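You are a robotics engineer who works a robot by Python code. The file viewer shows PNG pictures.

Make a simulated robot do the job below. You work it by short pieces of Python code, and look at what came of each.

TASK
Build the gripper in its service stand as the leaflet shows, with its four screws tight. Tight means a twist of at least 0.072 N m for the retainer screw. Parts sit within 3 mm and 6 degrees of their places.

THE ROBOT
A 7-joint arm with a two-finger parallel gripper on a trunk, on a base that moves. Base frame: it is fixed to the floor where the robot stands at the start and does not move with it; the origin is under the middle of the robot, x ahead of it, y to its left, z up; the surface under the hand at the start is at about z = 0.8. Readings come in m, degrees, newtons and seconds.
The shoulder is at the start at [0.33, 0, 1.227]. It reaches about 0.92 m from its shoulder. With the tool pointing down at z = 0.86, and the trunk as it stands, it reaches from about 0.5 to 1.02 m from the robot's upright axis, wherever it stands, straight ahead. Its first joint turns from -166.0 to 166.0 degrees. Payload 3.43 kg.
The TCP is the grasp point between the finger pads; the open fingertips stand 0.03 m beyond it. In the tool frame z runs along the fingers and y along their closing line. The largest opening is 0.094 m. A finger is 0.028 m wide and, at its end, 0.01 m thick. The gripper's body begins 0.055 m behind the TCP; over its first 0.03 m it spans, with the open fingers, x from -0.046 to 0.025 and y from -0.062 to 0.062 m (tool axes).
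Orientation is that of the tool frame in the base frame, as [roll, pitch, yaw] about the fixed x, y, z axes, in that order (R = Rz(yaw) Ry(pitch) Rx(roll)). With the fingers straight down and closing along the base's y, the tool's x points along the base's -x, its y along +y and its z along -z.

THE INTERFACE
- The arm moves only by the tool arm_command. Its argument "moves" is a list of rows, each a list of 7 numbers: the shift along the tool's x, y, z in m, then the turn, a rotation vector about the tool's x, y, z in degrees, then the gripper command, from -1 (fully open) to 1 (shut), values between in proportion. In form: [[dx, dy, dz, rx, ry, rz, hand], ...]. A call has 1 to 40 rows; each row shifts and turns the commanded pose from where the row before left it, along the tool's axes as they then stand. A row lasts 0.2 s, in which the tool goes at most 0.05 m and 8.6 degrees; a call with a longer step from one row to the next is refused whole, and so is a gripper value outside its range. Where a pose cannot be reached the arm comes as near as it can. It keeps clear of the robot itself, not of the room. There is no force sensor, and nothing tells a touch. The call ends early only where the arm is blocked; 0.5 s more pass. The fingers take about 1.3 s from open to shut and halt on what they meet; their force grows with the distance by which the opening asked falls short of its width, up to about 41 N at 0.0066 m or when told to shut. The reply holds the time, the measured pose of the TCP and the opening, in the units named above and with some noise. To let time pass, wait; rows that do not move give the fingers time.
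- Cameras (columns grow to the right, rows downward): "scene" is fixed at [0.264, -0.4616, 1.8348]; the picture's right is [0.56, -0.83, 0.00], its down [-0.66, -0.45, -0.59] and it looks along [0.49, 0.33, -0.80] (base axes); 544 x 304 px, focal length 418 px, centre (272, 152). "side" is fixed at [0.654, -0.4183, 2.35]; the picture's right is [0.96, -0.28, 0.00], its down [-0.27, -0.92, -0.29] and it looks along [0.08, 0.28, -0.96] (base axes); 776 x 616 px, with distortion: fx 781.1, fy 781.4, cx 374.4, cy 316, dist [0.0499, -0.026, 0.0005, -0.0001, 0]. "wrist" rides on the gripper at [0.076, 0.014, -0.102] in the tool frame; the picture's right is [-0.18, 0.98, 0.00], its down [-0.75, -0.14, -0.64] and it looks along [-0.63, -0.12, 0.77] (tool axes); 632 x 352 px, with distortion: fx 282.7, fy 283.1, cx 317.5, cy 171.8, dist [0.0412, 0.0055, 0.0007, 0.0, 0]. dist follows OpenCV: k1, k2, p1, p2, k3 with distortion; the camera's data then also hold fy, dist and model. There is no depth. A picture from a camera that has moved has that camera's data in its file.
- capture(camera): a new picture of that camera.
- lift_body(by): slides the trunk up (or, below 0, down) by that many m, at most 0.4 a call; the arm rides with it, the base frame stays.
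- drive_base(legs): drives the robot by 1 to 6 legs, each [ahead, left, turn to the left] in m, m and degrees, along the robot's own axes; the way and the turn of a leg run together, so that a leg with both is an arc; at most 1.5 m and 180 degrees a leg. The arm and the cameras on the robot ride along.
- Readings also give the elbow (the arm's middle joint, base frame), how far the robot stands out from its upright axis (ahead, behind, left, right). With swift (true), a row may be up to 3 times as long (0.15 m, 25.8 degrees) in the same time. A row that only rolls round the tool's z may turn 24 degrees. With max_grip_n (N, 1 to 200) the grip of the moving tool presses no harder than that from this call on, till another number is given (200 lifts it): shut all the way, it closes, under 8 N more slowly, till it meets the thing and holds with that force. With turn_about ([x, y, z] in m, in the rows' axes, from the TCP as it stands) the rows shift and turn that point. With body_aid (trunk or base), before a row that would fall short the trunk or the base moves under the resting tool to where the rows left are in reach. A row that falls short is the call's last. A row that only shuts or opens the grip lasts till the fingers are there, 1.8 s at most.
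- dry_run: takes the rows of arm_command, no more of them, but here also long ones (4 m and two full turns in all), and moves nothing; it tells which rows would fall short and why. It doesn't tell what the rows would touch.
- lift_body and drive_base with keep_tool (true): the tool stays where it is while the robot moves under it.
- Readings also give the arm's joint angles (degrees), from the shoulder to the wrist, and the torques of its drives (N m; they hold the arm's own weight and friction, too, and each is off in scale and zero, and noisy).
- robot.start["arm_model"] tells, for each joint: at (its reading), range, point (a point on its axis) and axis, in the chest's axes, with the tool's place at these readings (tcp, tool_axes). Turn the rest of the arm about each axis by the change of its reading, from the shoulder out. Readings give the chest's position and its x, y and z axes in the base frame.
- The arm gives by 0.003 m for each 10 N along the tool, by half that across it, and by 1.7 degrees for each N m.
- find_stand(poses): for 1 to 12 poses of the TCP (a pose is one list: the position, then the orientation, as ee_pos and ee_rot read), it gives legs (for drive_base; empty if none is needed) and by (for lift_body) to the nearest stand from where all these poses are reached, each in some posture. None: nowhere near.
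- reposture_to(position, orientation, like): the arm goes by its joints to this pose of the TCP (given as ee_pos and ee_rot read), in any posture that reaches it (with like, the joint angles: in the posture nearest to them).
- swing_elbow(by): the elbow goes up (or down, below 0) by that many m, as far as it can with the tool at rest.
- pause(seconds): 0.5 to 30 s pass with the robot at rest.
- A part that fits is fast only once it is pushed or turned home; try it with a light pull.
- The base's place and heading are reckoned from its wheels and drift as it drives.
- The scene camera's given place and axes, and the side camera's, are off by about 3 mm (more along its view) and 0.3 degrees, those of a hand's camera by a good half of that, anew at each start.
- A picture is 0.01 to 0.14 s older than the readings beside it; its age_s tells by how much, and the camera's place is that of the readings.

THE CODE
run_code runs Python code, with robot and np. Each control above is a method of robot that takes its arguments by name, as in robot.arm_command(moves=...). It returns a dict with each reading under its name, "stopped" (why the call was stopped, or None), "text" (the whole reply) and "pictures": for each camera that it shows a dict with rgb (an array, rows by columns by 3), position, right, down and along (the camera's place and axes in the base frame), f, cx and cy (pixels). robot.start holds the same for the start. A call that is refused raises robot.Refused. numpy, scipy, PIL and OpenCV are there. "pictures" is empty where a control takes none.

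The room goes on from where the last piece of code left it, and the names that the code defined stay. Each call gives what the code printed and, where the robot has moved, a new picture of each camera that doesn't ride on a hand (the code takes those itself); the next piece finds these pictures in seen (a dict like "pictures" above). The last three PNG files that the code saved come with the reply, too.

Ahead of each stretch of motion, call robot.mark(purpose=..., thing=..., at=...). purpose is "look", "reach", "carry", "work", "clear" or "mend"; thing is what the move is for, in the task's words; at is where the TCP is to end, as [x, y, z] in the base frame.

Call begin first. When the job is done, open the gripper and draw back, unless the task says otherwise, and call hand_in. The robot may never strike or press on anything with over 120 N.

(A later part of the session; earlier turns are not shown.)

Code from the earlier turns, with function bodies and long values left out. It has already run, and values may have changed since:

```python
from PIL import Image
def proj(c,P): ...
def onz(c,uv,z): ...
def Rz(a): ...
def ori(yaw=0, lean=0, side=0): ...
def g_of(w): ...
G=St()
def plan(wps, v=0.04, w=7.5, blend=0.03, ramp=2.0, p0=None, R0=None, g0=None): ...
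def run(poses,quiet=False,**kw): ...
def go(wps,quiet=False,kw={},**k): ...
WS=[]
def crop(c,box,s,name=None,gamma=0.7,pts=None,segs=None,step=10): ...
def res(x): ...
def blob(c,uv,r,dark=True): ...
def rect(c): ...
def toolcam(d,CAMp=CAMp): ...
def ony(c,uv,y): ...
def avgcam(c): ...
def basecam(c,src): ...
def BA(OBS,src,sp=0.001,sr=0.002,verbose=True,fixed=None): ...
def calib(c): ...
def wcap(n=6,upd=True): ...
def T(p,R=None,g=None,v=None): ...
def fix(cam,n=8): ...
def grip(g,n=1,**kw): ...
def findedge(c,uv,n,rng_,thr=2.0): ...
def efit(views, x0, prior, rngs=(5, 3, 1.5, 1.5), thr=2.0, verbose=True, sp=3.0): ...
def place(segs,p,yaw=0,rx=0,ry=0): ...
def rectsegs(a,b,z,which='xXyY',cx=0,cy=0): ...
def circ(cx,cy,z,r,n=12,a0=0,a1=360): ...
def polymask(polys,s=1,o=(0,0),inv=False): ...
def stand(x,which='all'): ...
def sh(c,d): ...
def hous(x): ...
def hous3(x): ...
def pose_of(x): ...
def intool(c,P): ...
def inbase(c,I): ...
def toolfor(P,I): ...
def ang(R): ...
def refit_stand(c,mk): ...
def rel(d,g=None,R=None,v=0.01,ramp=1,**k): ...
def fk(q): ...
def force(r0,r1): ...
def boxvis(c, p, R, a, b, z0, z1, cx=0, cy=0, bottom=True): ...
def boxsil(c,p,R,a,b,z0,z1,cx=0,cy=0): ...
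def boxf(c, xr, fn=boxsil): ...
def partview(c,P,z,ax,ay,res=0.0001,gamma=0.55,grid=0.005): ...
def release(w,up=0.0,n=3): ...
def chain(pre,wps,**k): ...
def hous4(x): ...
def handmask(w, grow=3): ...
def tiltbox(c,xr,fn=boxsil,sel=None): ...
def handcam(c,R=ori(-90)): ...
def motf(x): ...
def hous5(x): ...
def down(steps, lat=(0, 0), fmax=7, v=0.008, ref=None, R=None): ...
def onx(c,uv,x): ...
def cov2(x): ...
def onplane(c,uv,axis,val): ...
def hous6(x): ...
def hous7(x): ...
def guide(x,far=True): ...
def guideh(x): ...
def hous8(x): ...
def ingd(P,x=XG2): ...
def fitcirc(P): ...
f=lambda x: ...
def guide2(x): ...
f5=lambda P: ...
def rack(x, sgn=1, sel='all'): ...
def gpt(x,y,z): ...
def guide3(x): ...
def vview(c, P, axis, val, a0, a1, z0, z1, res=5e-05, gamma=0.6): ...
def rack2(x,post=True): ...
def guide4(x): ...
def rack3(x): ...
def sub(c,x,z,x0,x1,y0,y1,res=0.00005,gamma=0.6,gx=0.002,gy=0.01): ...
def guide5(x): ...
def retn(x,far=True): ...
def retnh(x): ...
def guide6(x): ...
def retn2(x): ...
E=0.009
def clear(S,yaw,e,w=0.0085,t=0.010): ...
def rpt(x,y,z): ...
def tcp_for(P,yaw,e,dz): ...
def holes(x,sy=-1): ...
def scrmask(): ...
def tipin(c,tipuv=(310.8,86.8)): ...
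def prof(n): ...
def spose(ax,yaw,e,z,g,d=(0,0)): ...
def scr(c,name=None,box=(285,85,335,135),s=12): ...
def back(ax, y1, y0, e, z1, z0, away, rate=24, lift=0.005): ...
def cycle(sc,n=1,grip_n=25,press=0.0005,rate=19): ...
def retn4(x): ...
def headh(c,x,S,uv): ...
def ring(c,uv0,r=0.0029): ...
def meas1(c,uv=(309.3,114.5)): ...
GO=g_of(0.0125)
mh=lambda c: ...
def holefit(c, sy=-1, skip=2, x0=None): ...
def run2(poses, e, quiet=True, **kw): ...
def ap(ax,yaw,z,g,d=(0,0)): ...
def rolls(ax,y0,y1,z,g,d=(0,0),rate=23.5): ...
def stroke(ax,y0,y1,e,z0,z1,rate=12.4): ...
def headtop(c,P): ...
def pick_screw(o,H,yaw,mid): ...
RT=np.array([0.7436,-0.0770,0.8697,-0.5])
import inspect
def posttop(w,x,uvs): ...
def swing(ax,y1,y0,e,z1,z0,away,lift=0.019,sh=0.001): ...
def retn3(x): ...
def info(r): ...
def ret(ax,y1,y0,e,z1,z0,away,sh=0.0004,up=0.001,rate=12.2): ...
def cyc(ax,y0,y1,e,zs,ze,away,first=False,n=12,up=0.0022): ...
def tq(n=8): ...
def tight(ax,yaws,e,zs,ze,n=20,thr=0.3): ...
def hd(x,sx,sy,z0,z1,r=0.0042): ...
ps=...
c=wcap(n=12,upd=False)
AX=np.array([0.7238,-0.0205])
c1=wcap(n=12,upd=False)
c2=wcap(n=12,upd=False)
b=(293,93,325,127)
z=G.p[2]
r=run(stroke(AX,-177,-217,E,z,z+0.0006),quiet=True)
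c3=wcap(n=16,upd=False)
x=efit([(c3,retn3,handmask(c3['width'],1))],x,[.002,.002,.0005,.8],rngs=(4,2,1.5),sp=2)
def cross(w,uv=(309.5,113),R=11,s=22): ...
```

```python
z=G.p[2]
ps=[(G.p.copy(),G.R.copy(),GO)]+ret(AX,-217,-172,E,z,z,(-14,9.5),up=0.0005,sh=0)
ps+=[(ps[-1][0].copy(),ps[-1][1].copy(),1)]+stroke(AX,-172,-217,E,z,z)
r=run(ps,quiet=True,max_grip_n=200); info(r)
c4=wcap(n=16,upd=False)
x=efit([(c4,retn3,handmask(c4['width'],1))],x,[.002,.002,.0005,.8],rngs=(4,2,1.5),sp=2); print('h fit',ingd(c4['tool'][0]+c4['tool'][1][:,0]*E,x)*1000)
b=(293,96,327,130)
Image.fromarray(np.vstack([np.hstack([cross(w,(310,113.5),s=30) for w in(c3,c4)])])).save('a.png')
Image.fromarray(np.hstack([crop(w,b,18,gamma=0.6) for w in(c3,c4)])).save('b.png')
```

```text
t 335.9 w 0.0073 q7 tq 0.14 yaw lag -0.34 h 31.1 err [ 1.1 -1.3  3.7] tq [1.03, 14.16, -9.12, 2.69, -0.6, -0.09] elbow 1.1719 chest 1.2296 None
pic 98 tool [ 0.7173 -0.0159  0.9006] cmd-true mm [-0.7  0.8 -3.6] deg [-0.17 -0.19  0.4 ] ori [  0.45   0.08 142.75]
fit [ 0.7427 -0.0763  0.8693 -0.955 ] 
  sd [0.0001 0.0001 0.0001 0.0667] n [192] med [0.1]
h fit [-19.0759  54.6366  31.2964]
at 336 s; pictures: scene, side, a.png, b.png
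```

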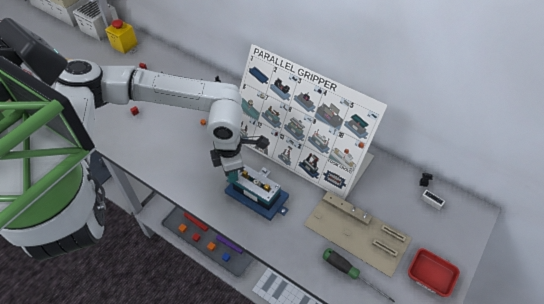

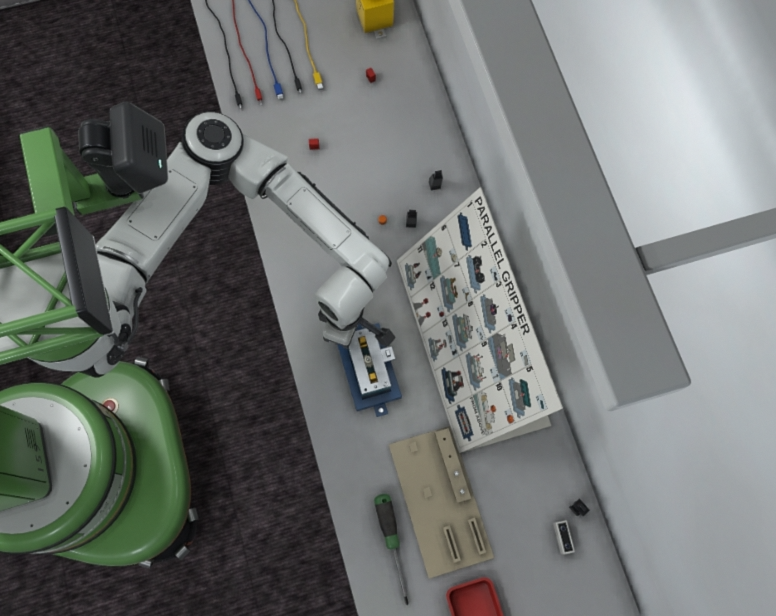

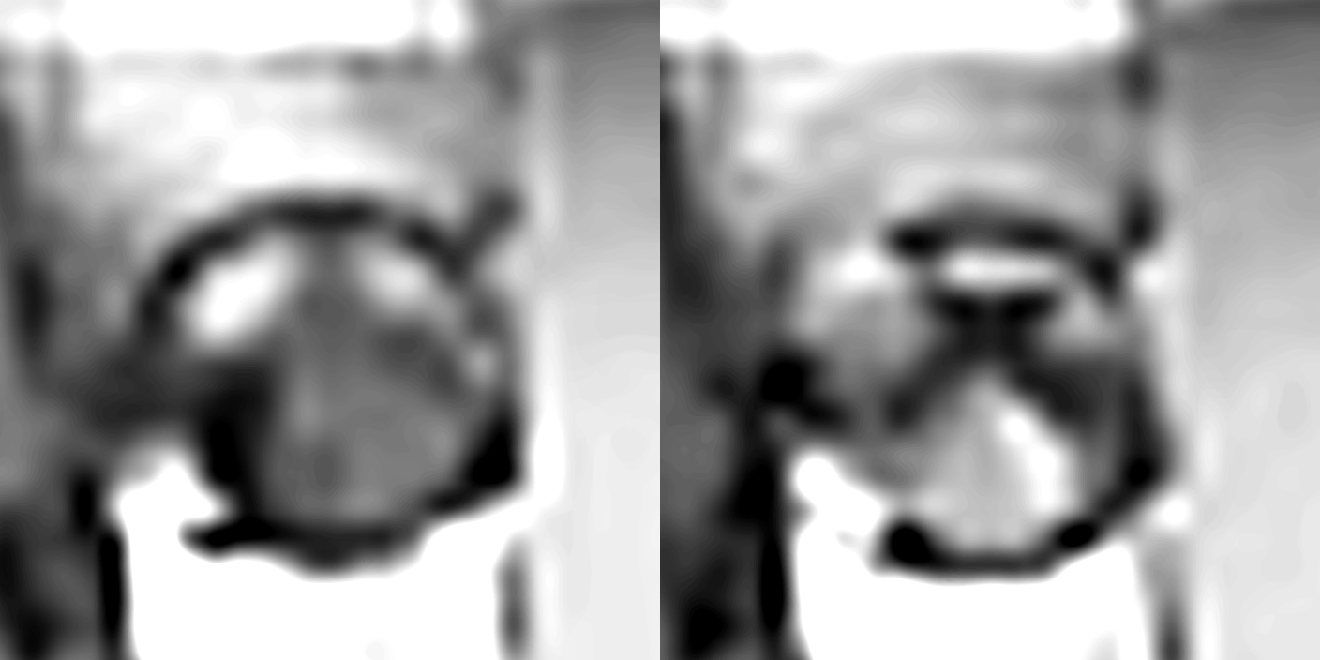

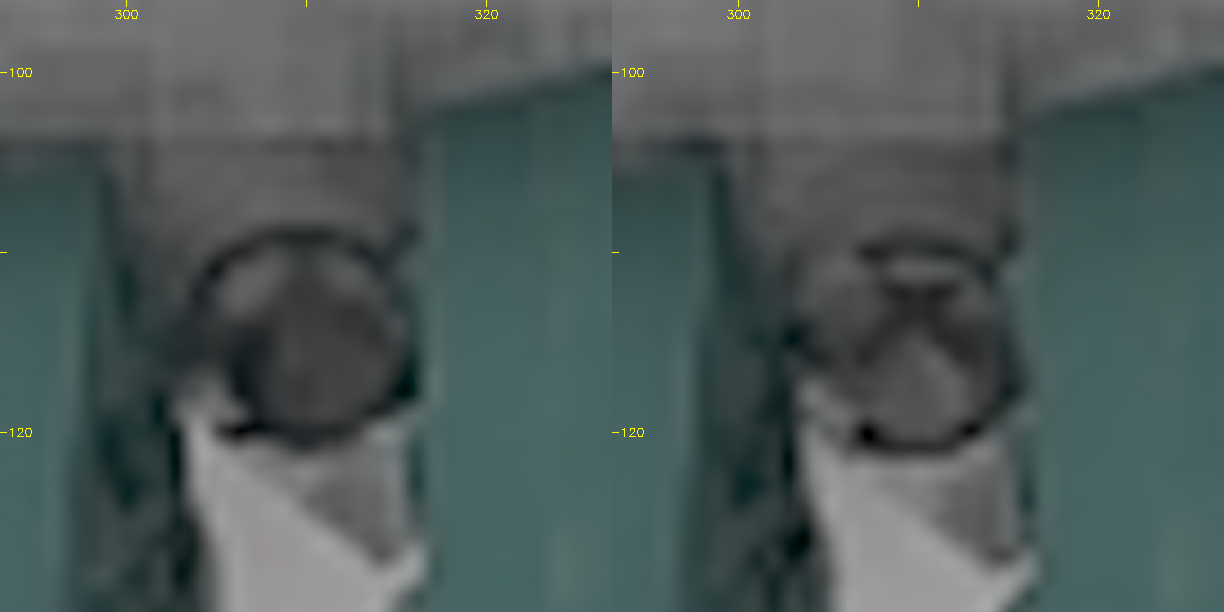

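```python
def test45(ax,y1,e,away,z=None,a=45):
    z=G.p[2] if z is None else z
    ps=[(G.p.copy(),G.R.copy(),GO)]+ret(ax,y1,y1+a,e,z,z,away,up=0.0005,sh=0)
    ps+=[(ps[-1][0].copy(),ps[-1][1].copy(),1)]+stroke(ax,y1+a,y1,e,z,z)
    r=run(ps,quiet=True,max_grip_n=200); info(r)
    return wcap(n=16,upd=False)
c5=test45(AX,-217,E,(-14,9.5))
x=efit([(c5,retn3,handmask(c5['width'],1))],x,[.002,.002,.0005,.8],rngs=(4,2,1.5),sp=2); print('h fit',ingd(c5['tool'][0]+c5['tool'][1][:,0]*E,x)*1000)
Image.fromarray(np.vstack([np.hstack([cross(w,(310,114),s=24) for w in(c3,c4,c5)])])).save('a.png')
Image.fromarray(np.hstack([crop(w,b,16,gamma=0.6) for w in(c3,c4,c5)])).save('b.png')
```

```text
t 339.7 w 0.0073 q7 tq 0.18 yaw lag -0.34 h 30.7 err [ 1.5 -1.8  3.3] tq [0.87, 13.81, -8.79, 2.33, -0.67, -0.01] elbow 1.1748 chest 1.2252 None
pic 99 tool [ 0.7184 -0.0163  0.9001] cmd-true mm [-1.8  1.2 -3. ] deg [ 0.14 -0.42  0.43] ori [  0.61   0.57 142.71]
fit [ 0.7433 -0.0766  0.869  -0.838 ] 
  sd [0.0001 0.0001 0.0001 0.0675] n [193] med [0.1]
h fit [-18.5713  54.5034  31.0469]
at 340 s; pictures: scene, side, a.png, b.png
```

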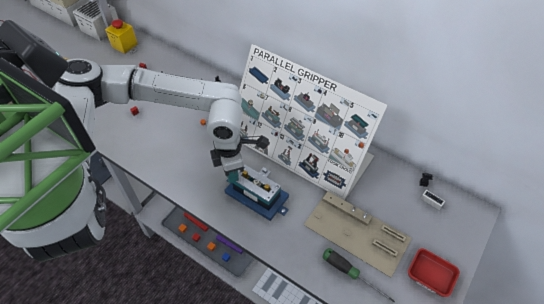

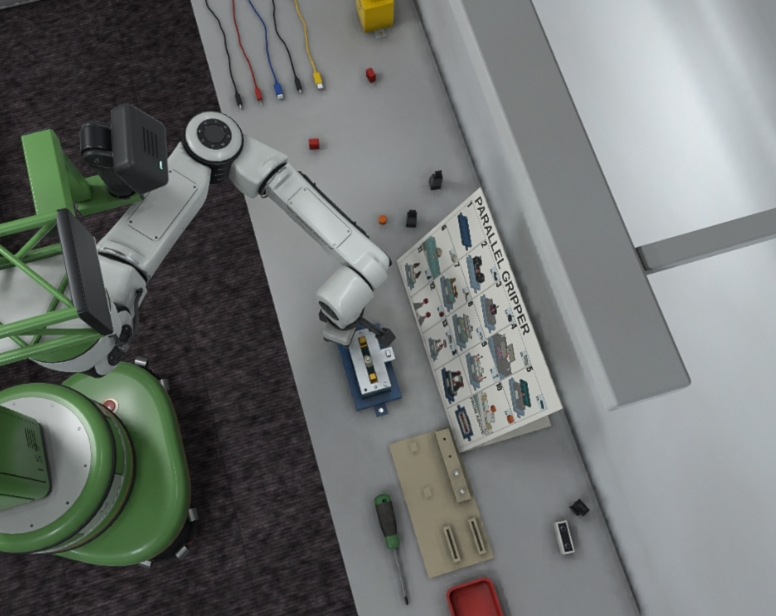

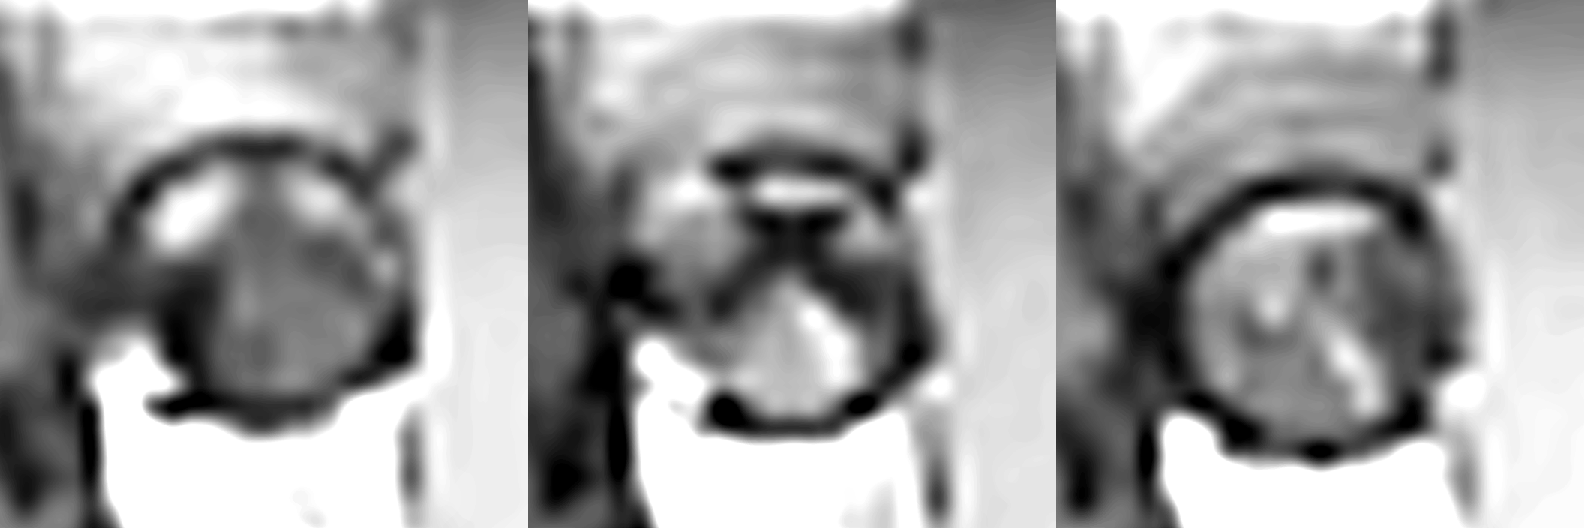

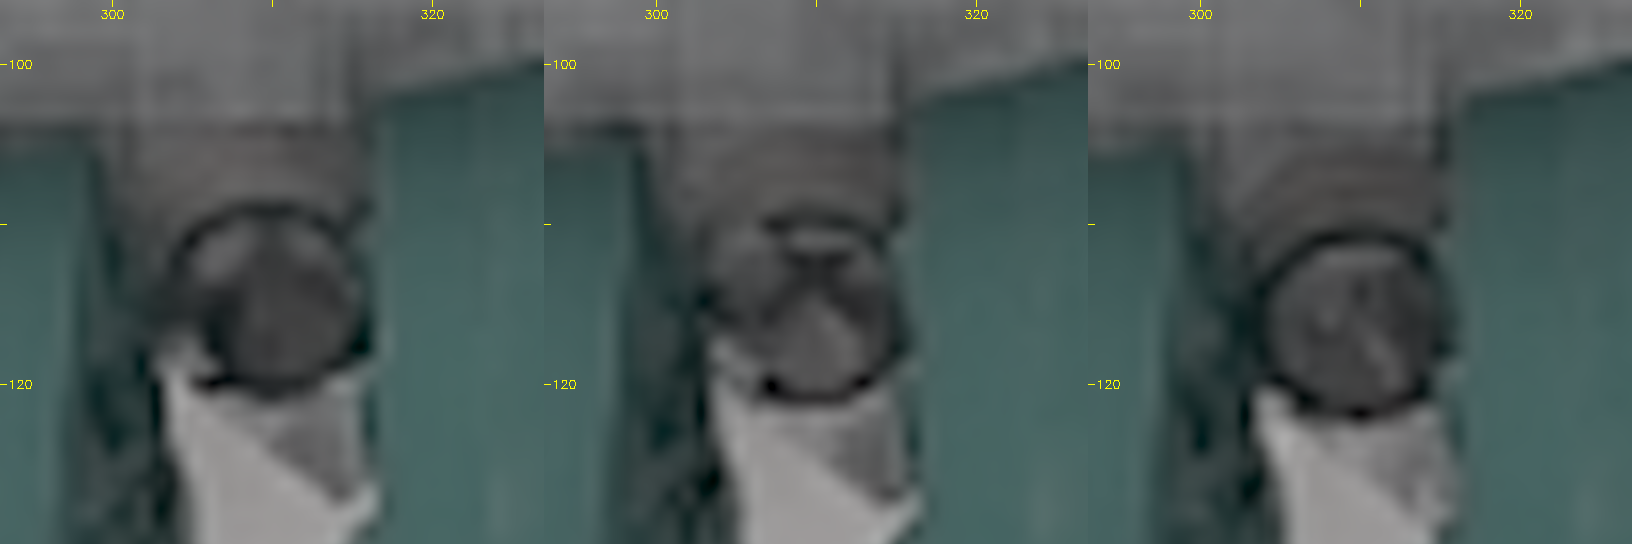

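```python
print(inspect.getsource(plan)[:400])
s3=np.array([0.8455,-0.328,0.835])
robot.mark(purpose='clear',thing='screw',at=list(G.p+[0,0,0.035]))
G.off=np.array([-0.0005,-0.0005,-0.0032]); G.Roff=np.eye(3)
p0=G.p.copy()
pre=[(p0,G.R.copy(),GO)]
hov=s3+[0,-E,0.026+0.016]
wps=[(p0+[0,0,0.012],None,GO,0.01),(p0+[0,-0.003,0.04],None,GO,0.02),T([0.79,-0.20,0.945],ori(-140),g_of(0.022)),T(hov+[0,0,0.03],ori(-90),g_of(0.022)),T(hov,ori(-90),g_of(0.022),0.015)]
ps=chain(pre,wps,w=8.2)
print(len(ps))
r=run(ps[:5],quiet=True) if False else None
robot.mark(purpose='reach',thing='screw',at=[0.8455,-0.337,0.861])
r=run(ps)
c=wcap(n=10)
u=proj(c,[s3])[0]; o=onz(c,[headtop(c,s3)],0.835)[0]; print(u,o)
crop(c,(u[0]-60,u[1]-50,u[0]+60,u[1]+50),7,'a.png',pts=[o])
```

```text
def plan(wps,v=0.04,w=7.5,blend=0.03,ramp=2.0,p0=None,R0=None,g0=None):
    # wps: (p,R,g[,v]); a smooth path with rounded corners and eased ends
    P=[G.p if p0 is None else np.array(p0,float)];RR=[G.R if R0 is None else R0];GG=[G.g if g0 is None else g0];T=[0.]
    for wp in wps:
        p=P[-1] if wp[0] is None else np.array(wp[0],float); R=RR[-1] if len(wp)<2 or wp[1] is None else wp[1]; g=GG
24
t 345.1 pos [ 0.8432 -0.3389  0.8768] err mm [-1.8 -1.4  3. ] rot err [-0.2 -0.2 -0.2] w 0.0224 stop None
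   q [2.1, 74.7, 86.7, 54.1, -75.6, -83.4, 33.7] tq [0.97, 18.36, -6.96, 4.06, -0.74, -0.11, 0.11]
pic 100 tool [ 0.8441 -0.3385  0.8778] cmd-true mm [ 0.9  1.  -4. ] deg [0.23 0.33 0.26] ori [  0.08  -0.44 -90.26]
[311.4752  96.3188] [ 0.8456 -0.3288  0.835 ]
at 345 s; pictures: scene, side, a.png
```

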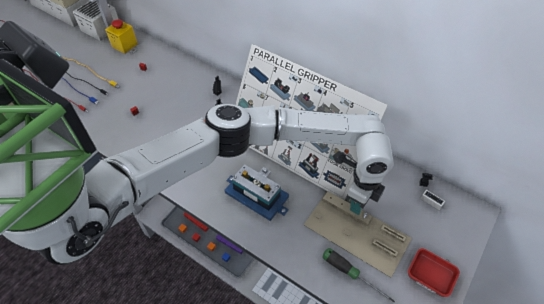

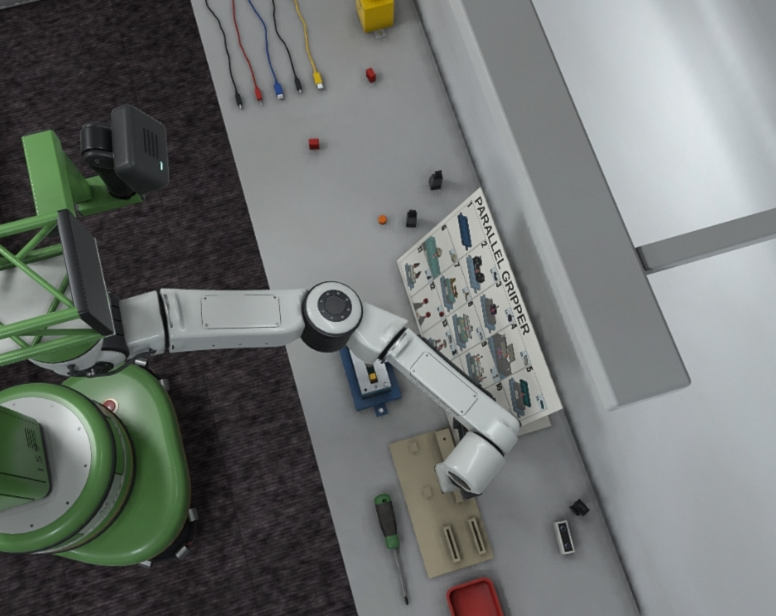

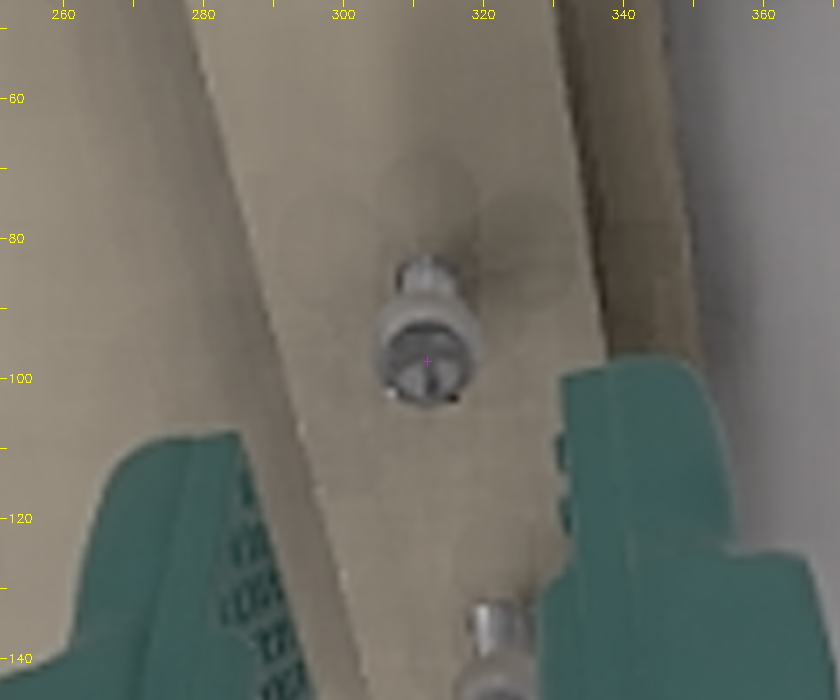

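```python
RT=np.array([0.7435,-0.0765,0.8696,-0.85])
def pick_screw(o,H,yaw,mid,n=15,off=(-0.0005,-0.0012,-0.002)):
    pg=np.array([o[0],o[1]-E,0.861])
    go([T(pg,ori(-90),g_of(0.018))],v=0.01,quiet=True)
    r=grip(1,max_grip_n=n)
    p0=G.p.copy(); G.off=np.array(off); G.Roff=np.eye(3)
    p,R=tcp_for(H,yaw,E,0.055+0.005)
    robot.mark(purpose='carry',thing='screw',at=list(p-[0,0,0.026]))
    wps=[(p0+[0,0,0.012],None,1,0.008),(p0+[-0.002,0,0.035],None,1,0.015)]+mid()+[T(p+[0,0,0.018],R,1),T(p,R,1,0.008)]
    go(wps,w=8.2)
    return wcap(n=10,upd=False)
H3=rpt(0.02,0.056,0)
c=pick_screw(o,H3,102,lambda:[T([0.80,-0.19,0.965],ori(0),1)])
crop(c,(260,50,420,150),6,'a.png',gamma=0.6)
```

```text
t 347.5 pos [ 0.8466 -0.3371  0.8621] err mm [ 0.1 -0.3  5.1] rot err [-0.13  0.27 -0.46] w 0.0081 stop None
   q [3.2, 73.7, 87.8, 50.7, -76.4, -81.7, 35.7] tq [1.5, 18.32, -7.09, 3.65, -0.8, -0.27, -0.01]
t 354.2 pos [ 0.7623 -0.0132  0.9299] err mm [ 0.3 -0.   2.3] rot err [ 0.  -0.  -0.3] w 0.008 stop None
   q [-52.5, 67.4, 84.2, 104.3, -69.1, -100.6, -150.4] tq [0.9, 12.84, -8.36, 4.24, -0.75, -0.25, 0.13]
pic 101 tool [ 0.7624 -0.0133  0.9306] cmd-true mm [-0.4  0.1 -3. ] deg [-0.08 -0.03  0.27] ori [  0.08  -0.05 101.73]
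at 354 s; pictures: scene, side, a.png
```

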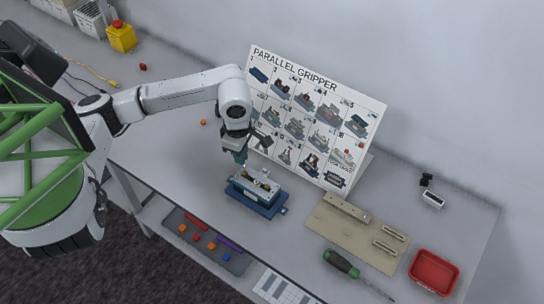

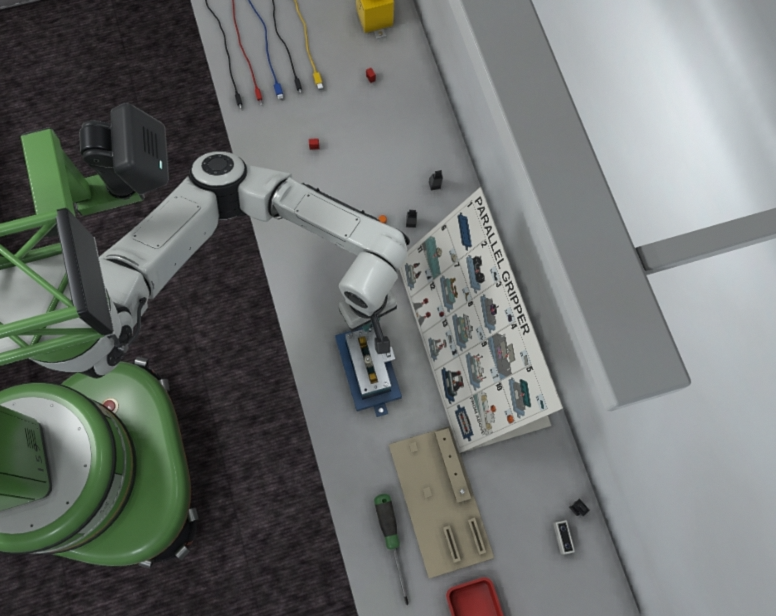

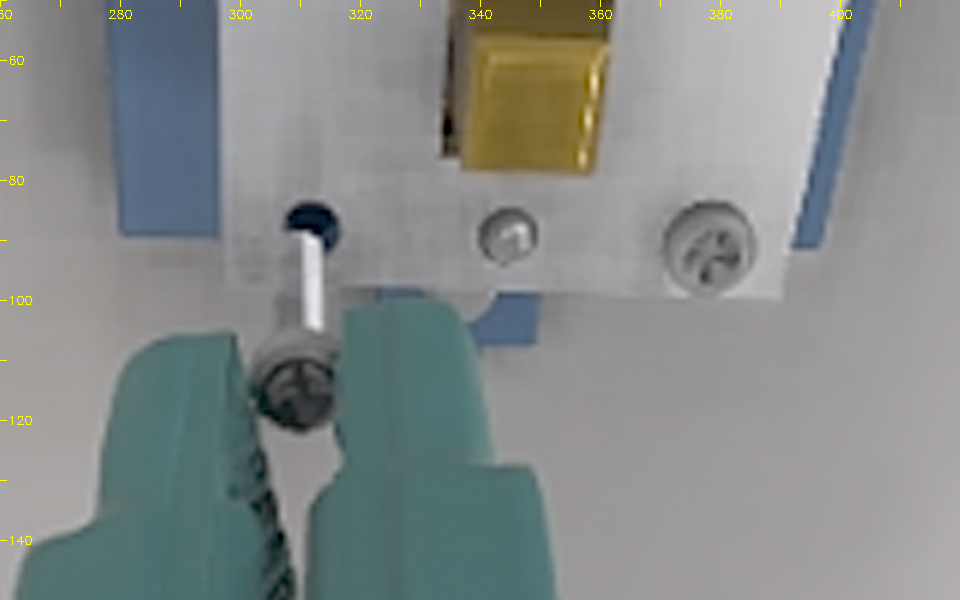

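```python
def holes2(x,sy,sxs):
    S=[]
    for sx in sxs: S+=circ(sx*0.02,sy*0.056,0,0.0031,10)
    return place(S,x[:3],x[3])
mk=polymask([[(304,87),(316,87),(316,106),(303,106)]],inv=True)*handmask(c['width'],1)
x=efit([(c,lambda x:np.concatenate([holes2(x,1,(0,1)),retn3(x)]),mk)],RT,[.002,.002,.0007,.5],rngs=(3,1.5,1.2),sp=1.5)
h=handcam(c); uvh=blob(c,(309.7,115.5),8.5); print('head',uvh,onz(h,[uvh],-0.026),onz(h,[uvh],-0.027))
for zz in(-0.0545,-0.0555,-0.0565): 
    t=onz(h,[(310.6,88.3)],zz)[0]+[0,-0.0022,0]; print(zz,t,ingd(c['tool'][0]+c['tool'][1]@ori(-90).T@t,x)*1000)
Image.fromarray(np.hstack([crop(c,(290,70,335,130),13,gamma=0.6,segs=holes2(x,1,(0,1))),crop(WS[77],(290,70,335,130),13,gamma=0.6)])).save('a.png')
```

```text
fit [ 0.7428 -0.076   0.8695 -0.7787] 
  sd [0.     0.0001 0.0001 0.0718] n [227] med [0.09]
head [308.8779 115.8078] [[-0.0005  0.0081 -0.026 ]] [[-0.0006  0.0076 -0.027 ]]
-0.0545 [ 0.0003  0.008  -0.0545] [20.1297 55.136   6.5062]
-0.0555 [ 0.0001  0.0076 -0.0555] [20.1407 55.5746  5.5069]
-0.0565 [ 0.      0.0072 -0.0565] [20.1517 56.0132  4.5075]
at 354 s; pictures: a.png
```

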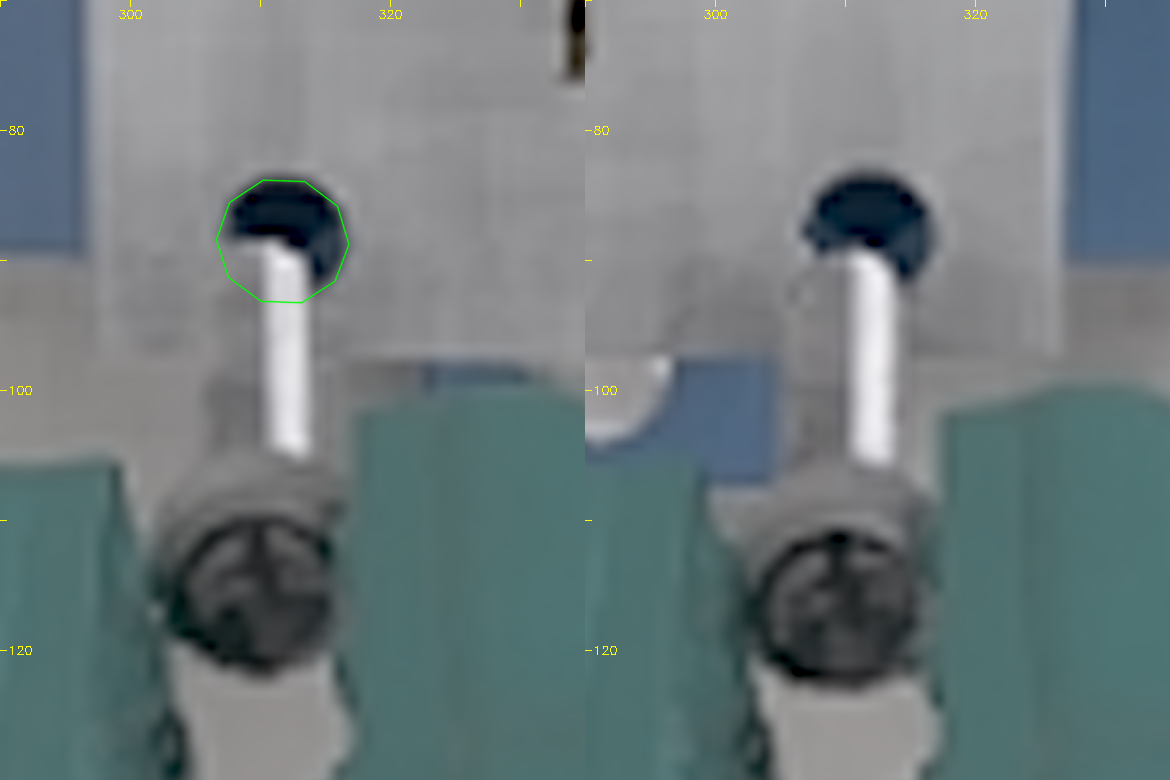

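```python
rA=G.last
F=down([0.009,0.0165],lat=(-0.0001,0.0004),fmax=4,v=0.007)
c=wcap(n=16,upd=False); print('h',(c['tool'][0][2]-RT[2])*1000)
x=efit([(c,retn3,handmask(c['width'],1))],x,[.002,.002,.0005,.8],rngs=(3,2,1.5),sp=2); print('h fit',ingd(c['tool'][0]+c['tool'][1][:,0]*0.008,x)*1000)
print('head',blob(c,(309.7,115.5),8.5)); cA=c
crop(c,(260,80,400,155),7,'a.png',gamma=0.6)
```

```text
down 9.0 mm  F [-0.1  0.2  0.2] lag mm [ 1.1 -1.1  0.3] w 0.008 None
down 25.5 mm  F [-2.1  1.1 -0.7] lag mm [-0.5 -0.9  0.7] w 0.008 None
pic 102 tool [ 0.762  -0.0133  0.9052] cmd-true mm [-0.1  0.5 -3.1] deg [-0.1  -0.12  0.37] ori [  0.18  -0.01 101.63]
h 35.576639715070854
fit [ 0.7435 -0.0761  0.8692 -0.2324] 
  sd [0.     0.0001 0.0001 0.0745] n [173] med [0.08]
h fit [19.8869 55.0664 35.9444]
head [308.4379 115.8073]
at 356 s; pictures: scene, side, a.png
```

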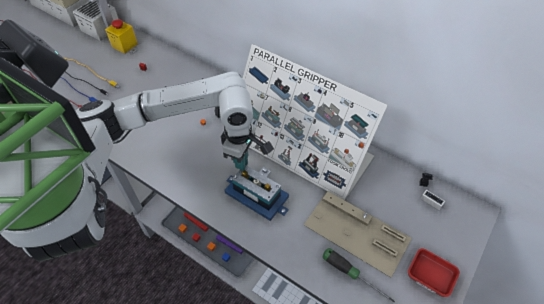

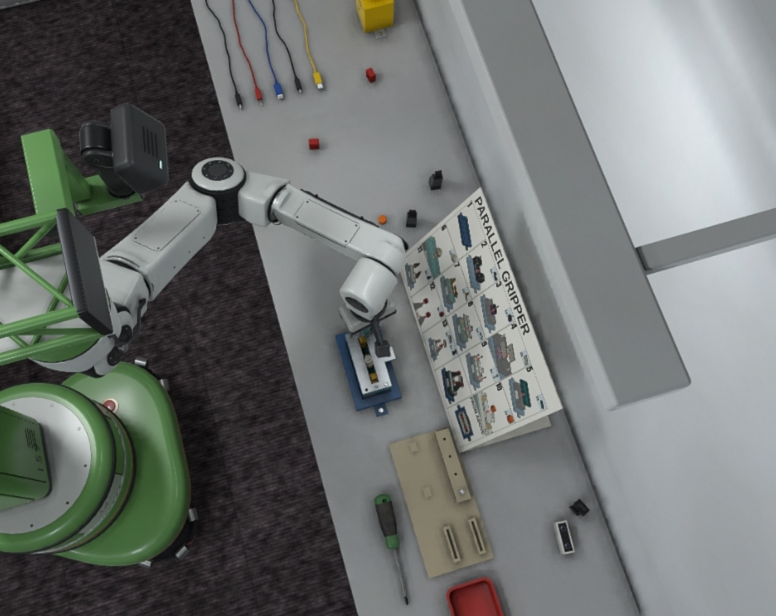

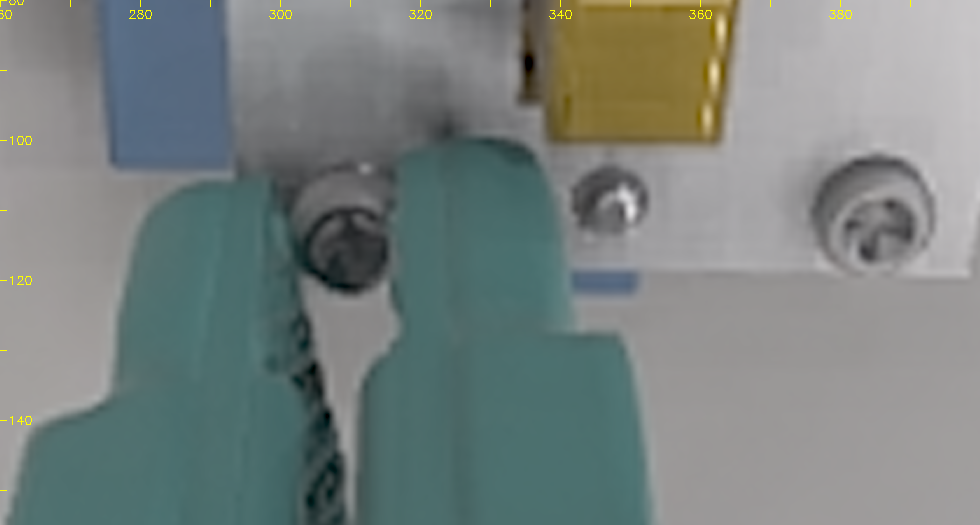

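```python
rB=G.last
F=down([0.0055],fmax=30,v=0.004)
c=wcap(n=16,upd=False); print('h',(c['tool'][0][2]-RT[2])*1000)
x=efit([(c,retn3,handmask(c['width'],1))],x,[.002,.002,.0005,.8],rngs=(3,2,1.5),sp=2); print('h fit',ingd(c['tool'][0]+c['tool'][1][:,0]*0.008,x)*1000)
print('head',blob(c,(309.7,115.5),8.5)); print(G.last['joint torques'],G.last['chest position'],rB['chest position'])
Image.fromarray(np.hstack([crop(w,(285,90,335,135),14,gamma=0.6) for w in(cA,c)])).save('a.png')
```

```text
down 5.5 mm  F [-2.1 -1.4 14.2] lag mm [0.  0.2 5.1] w 0.008 None
pic 103 tool [ 0.7617 -0.0133  0.9047] cmd-true mm [ 0.2  0.5 -8.1] deg [ 0.25 -0.11  0.45] ori [ -0.08   0.3  101.55]
h 35.079034802374956
fit [ 0.7431 -0.0764  0.869  -0.2603] 
  sd [0.     0.0001 0.0001 0.0744] n [175] med [0.1]
h fit [19.8762 55.3179 35.7225]
head [308.3724 115.9075]
[0.12, 10.75, -4.52, 1.52, 0.56, 0.41, 0.08] [0.3304, -0.0005, 1.2274] [0.3292, 0.0014, 1.2253]
at 357 s; pictures: scene, side, a.png
```

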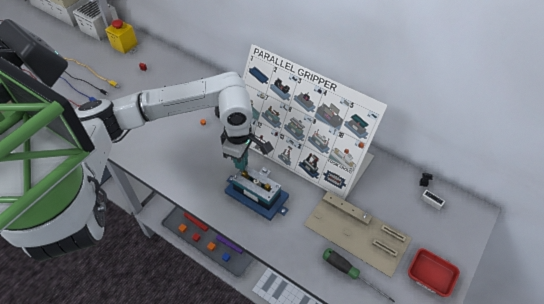

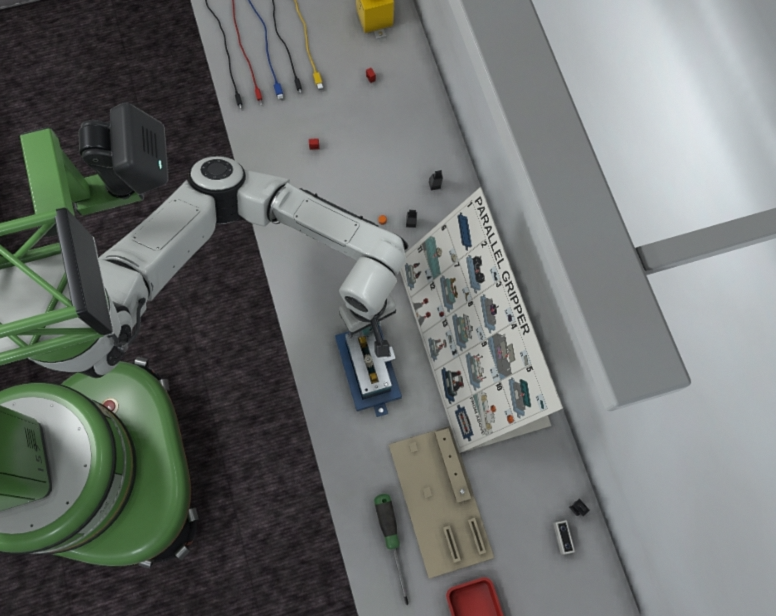

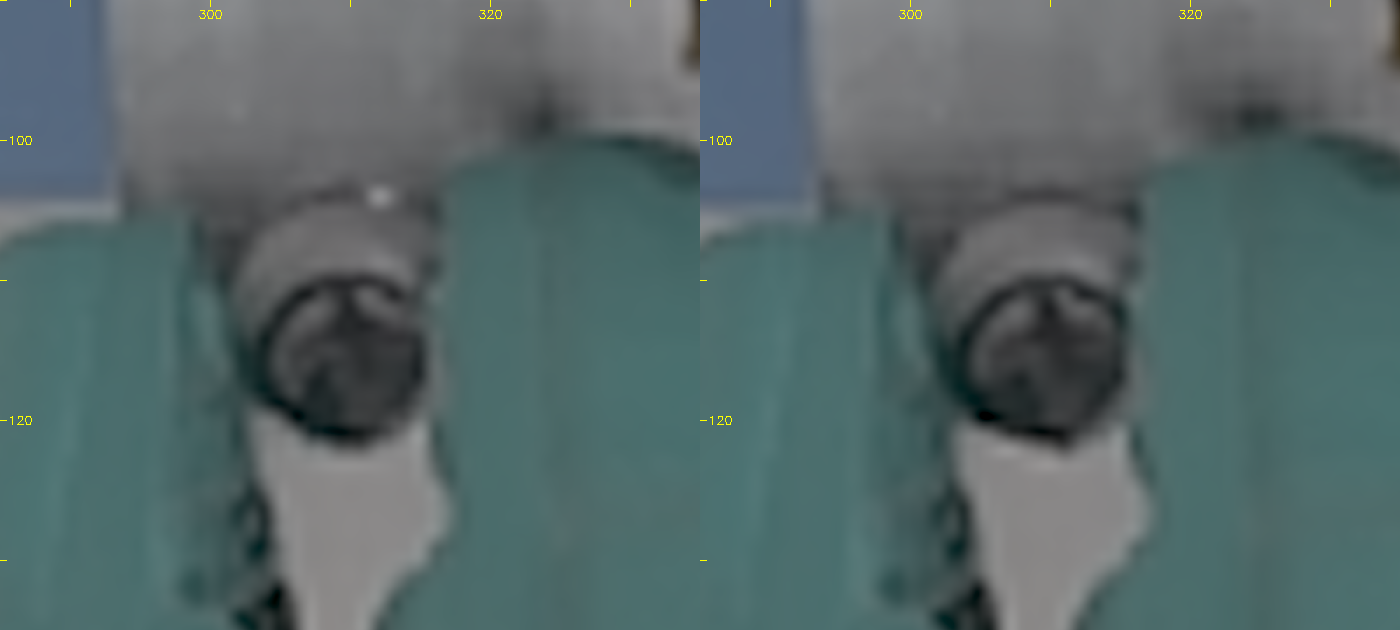

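```python
AX=(G.p+G.R[:,0]*0.008)[:2]+[0.0,0.0006]; print(AX, rpt(0.02,0.056,0), x[:3]+Rz(x[3])@[0.02,0.056,0])
z=G.p[2]+0.0036
robot.mark(purpose='work',thing='screw',at=[0.768,-0.029,0.903])
r=run([spose(AX,102,0.008,z-0.0015,1),spose(AX,102,0.008,z,1)]+stroke(AX,102,-62,0.008,z,z-0.0006,rate=12.3),quiet=True); info(r)
c=wcap(n=12,upd=False); print('h',(c['tool'][0][2]-RT[2])*1000)
x=efit([(c,retn3,handmask(c['width'],1))],x,[.002,.002,.0005,.8],rngs=(3,2,1.5),sp=2); print('h fit',ingd(c['tool'][0]+c['tool'][1][:,0]*0.008,x)*1000)
print('head',blob(c,(309.7,115.5),8.5)); print(force(rB,r))
crop(c,(230,70,390,170),6,'a.png',gamma=0.6,segs=retn3(x))
```

```text
[ 0.7635 -0.02  ] [ 0.7643 -0.0208  0.8696] [ 0.7634 -0.0205  0.869 ]
t 360.7 w 0.008 q7 tq 0.05 yaw lag -0.1 h 34.5 err [ 0.1 -1.7  4.5] tq [1.21, 14.33, -7.51, 1.55, -0.16, 0.06] elbow 1.1549 chest 1.2276 None
pic 104 tool [ 0.7682 -0.0271  0.9041] cmd-true mm [-0.9 -0.  -4.5] deg [ 0.26 -0.2   0.09] ori [ -0.34   0.04 -62.09]
h 34.53740364573032
fit [ 0.7446 -0.0765  0.8696 -0.3801] 
  sd [0.0001 0.0002 0.0003 0.051 ] n [147] med [0.13]
h fit [19.4802 56.6594 34.4771]
head [308.3213 115.9368]
[-3.3 -2.2  2.6]
at 361 s; pictures: scene, side, a.png
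```

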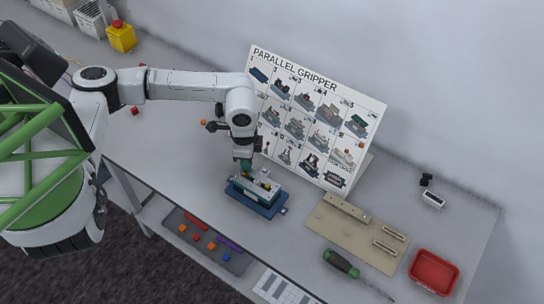

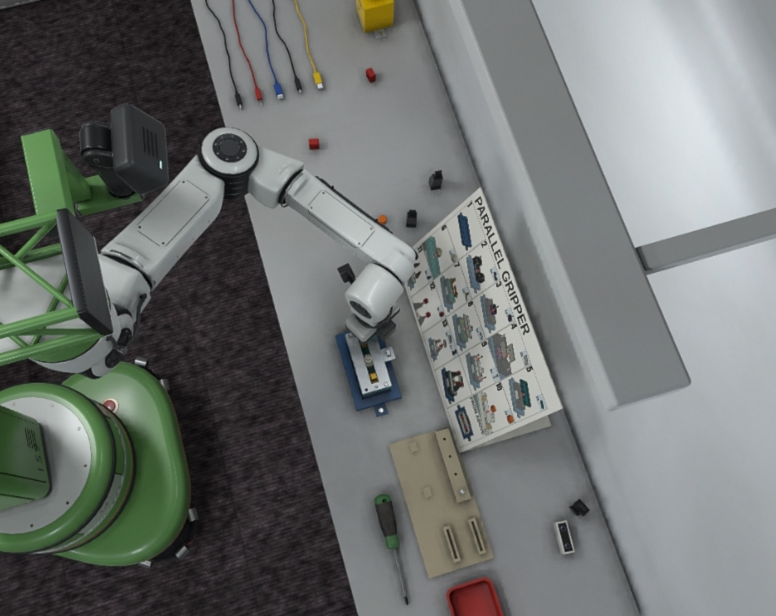

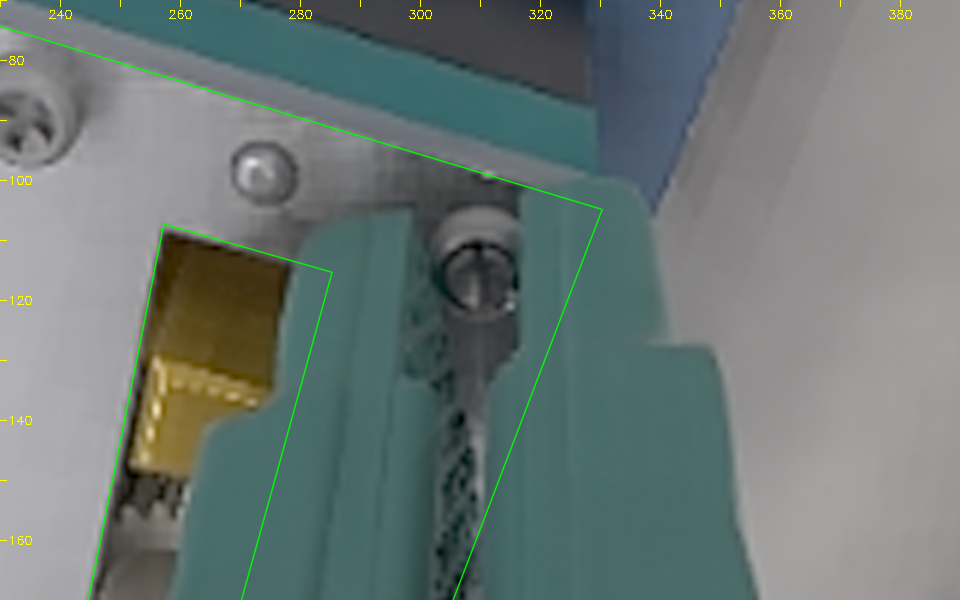

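```python
print('head',headh(c,x,(0.02,0.056),(309.8,116.2)))
AX=np.array([0.7638,-0.0203]); ZS,ZE=0.8983,0.8981; AW=(14,9.5)
def ret(ax,y1,y0,e,z1,z0,away,sh=0.0004,up=0.001,rate=12.2):
    away=np.array(away,float)/np.linalg.norm(away)
    n=int(np.ceil(abs(y1-y0)/rate+0.8)); w=np.ones(n); w[0]=w[-1]=0.6; S=np.cumsum(w)/w.sum(); ps=[]
    for i,s in enumerate(S):
        ps.append(spose(ax,y1+(y0-y1)*s,e,z0+(up if i<n-1 else 0),GO,away*sh))
    return ps
r=run([(G.p.copy(),G.R.copy(),GO)]+ret(AX,-62,102,E,ZE,ZS,AW,up=0.0012),quiet=True); info(r)
c=wcap(n=12,upd=False); print('h',(c['tool'][0][2]-RT[2])*1000)
x=efit([(c,retn3,handmask(c['width'],1))],x,[.002,.002,.0005,.8],rngs=(3,2,1.5),sp=2); print('h fit',ingd(c['tool'][0]+c['tool'][1][:,0]*E,x)*1000)
crop(c,(270,70,410,150),7,'a.png',gamma=0.6,segs=np.concatenate([hd(x,-1,1,0,0.004),hd(x,1,1,0.0035,0.0075),retn3(x)]))
```

```text
head [19.525  55.8813  7.6029]
t 364.5 w 0.013 q7 tq 0.07 yaw lag 0.1 h 32.4 err [ 0.6 -0.9  3.7] tq [1.72, 13.17, -8.37, 4.62, -0.79, -0.24] elbow 1.0736 chest 1.2264 None
pic 105 tool [ 0.7636 -0.0116  0.9019] cmd-true mm [-1.3  0.3 -3.6] deg [ 0.34 -0.07 -0.01] ori [ -0.19   0.35 102.01]
h 32.269555521833304
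fit [ 0.7442 -0.0759  0.8689 -0.2141] 
  sd [0.     0.0001 0.0001 0.0776] n [170] med [0.13]
h fit [21.0244 55.6334 32.9705]
at 365 s; pictures: scene, side, a.png
```

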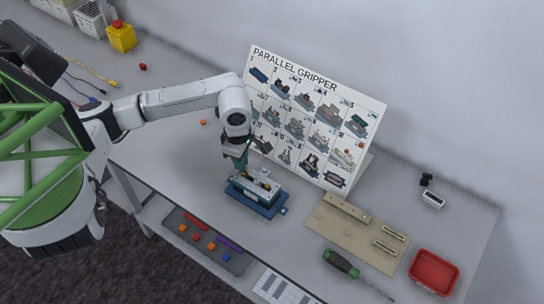

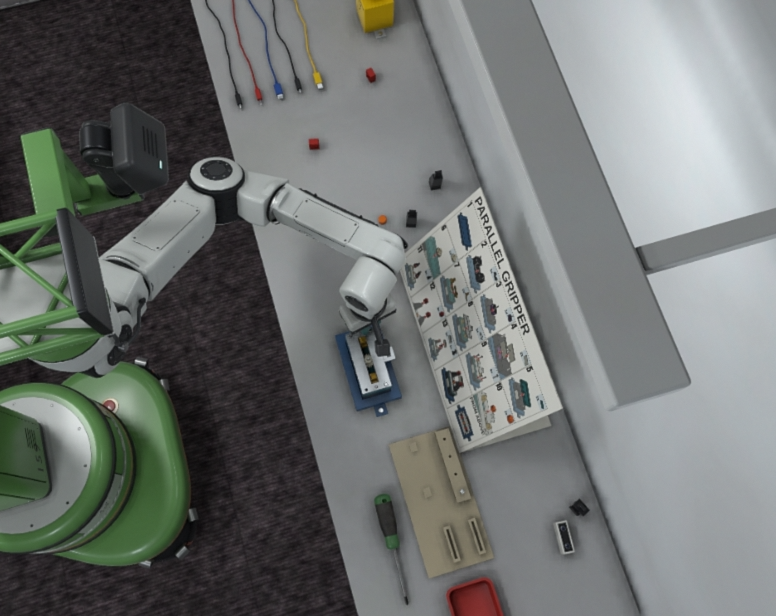

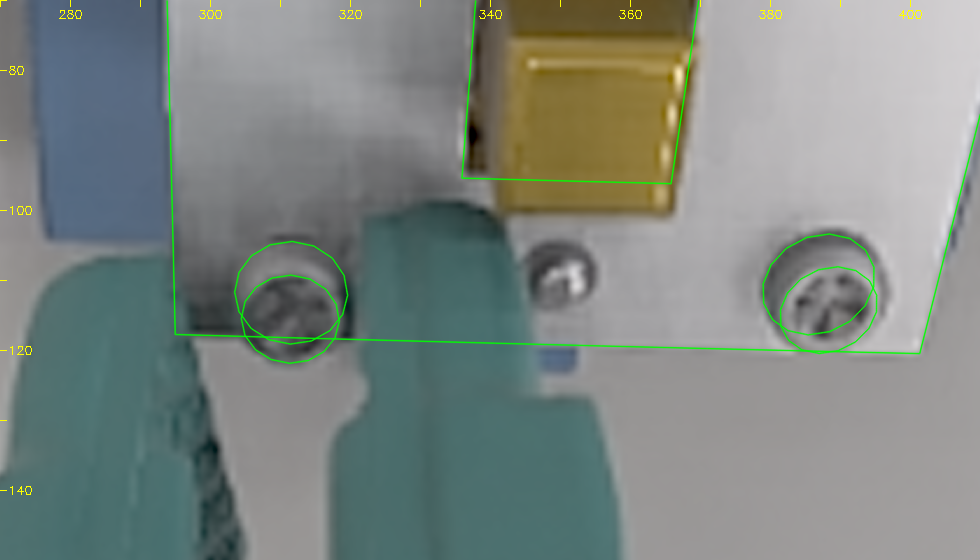

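```python
def look(S,e=E,uv0=(309.8,114.5)):
    global x
    c=wcap(n=12,upd=False)
    x=efit([(c,retn3,handmask(c['width'],1))],x,[.002,.002,.0005,.8],rngs=(3,2,1.5),sp=2,verbose=False)
    print('   ret',np.round(x,4),'axis',np.round(ingd(c['tool'][0]+c['tool'][1][:,0]*e,x)*1000,1)); c['x']=x.copy(); return c
AX=np.array([0.7636,-0.0202]); C3=[]
for i in range(4):
    r=cyc(AX,102,-62,E,ZS,ZE,AW,first=(i==0),n=200,up=0.0012); C3.append(look((0.02,0.056)))
    if r['width']<0.0066 or r['joint torques'][6]>0.3 or r['stopped']: break
b=(293,93,327,127)
Image.fromarray(np.hstack([crop(w,b,12,gamma=0.6,segs=retn3(w['x'])) for w in C3])).save('a.png')
```

```text
t 368.7 w 0.0076 q7 tq 0.2 yaw lag -0.4 h 30.5 err [-0.2  0.3  2. ] tq [1.63, 14.36, -10.95, 2.75, -0.6, 0.38] elbow 1.1556 chest 1.23 None
pic 106 tool [ 0.768  -0.0273  0.9013] cmd-true mm [-0.2 -0.8 -3.2] deg [ 0.18 -0.05  0.45] ori [ -0.19  -0.05 -62.45]
   ret [ 0.7442 -0.0759  0.8697 -0.4305] axis [19.3 56.7 31.5]
t 377.2 w 0.0075 q7 tq -0.01 yaw lag -0.1 h 31.6 err [ 0.9 -0.9  3.1] tq [1.36, 13.96, -9.24, 4.02, -1.17, -0.18] elbow 1.1575 chest 1.2263 None
pic 107 tool [ 0.7682 -0.028   0.9018] cmd-true mm [-0.4 -0.2 -3.7] deg [ 0.08 -0.02  0.13] ori [ -0.08  -0.03 -62.13]
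   ret [ 0.7445 -0.0758  0.87   -0.1797] axis [19.3 55.9 31.7]
t 385.3 w 0.0079 q7 tq 0.09 yaw lag -0.3 h 32.0 err [ 0.9 -1.2  3.5] tq [0.75, 15.21, -9.52, 2.29, -0.78, -0.19] elbow 1.1544 chest 1.2276 None
pic 108 tool [ 0.7688 -0.0281  0.9023] cmd-true mm [-1.  -0.  -4.2] deg [0.11 0.2  0.38] ori [  0.01  -0.24 -62.38]
   ret [ 0.7447 -0.0758  0.8697 -0.5199] axis [19.5 55.9 32.6]
t 392.9 w 0.0069 q7 tq 0.08 yaw lag -0.3 h 33.4 err [-1.7 -0.5  4.9] tq [2.46, 13.1, -8.62, 5.12, -1.41, 0.09] elbow 1.1591 chest 1.2288 None
pic 109 tool [ 0.7665 -0.0281  0.9029] cmd-true mm [ 1.3 -0.1 -4.8] deg [-0.11  0.28  0.32] ori [  0.25  -0.2  -62.32]
   ret [ 0.7429 -0.0767  0.8697 -0.3622] axis [19.  56.7 33.2]
at 393 s; pictures: scene, side, a.png
```

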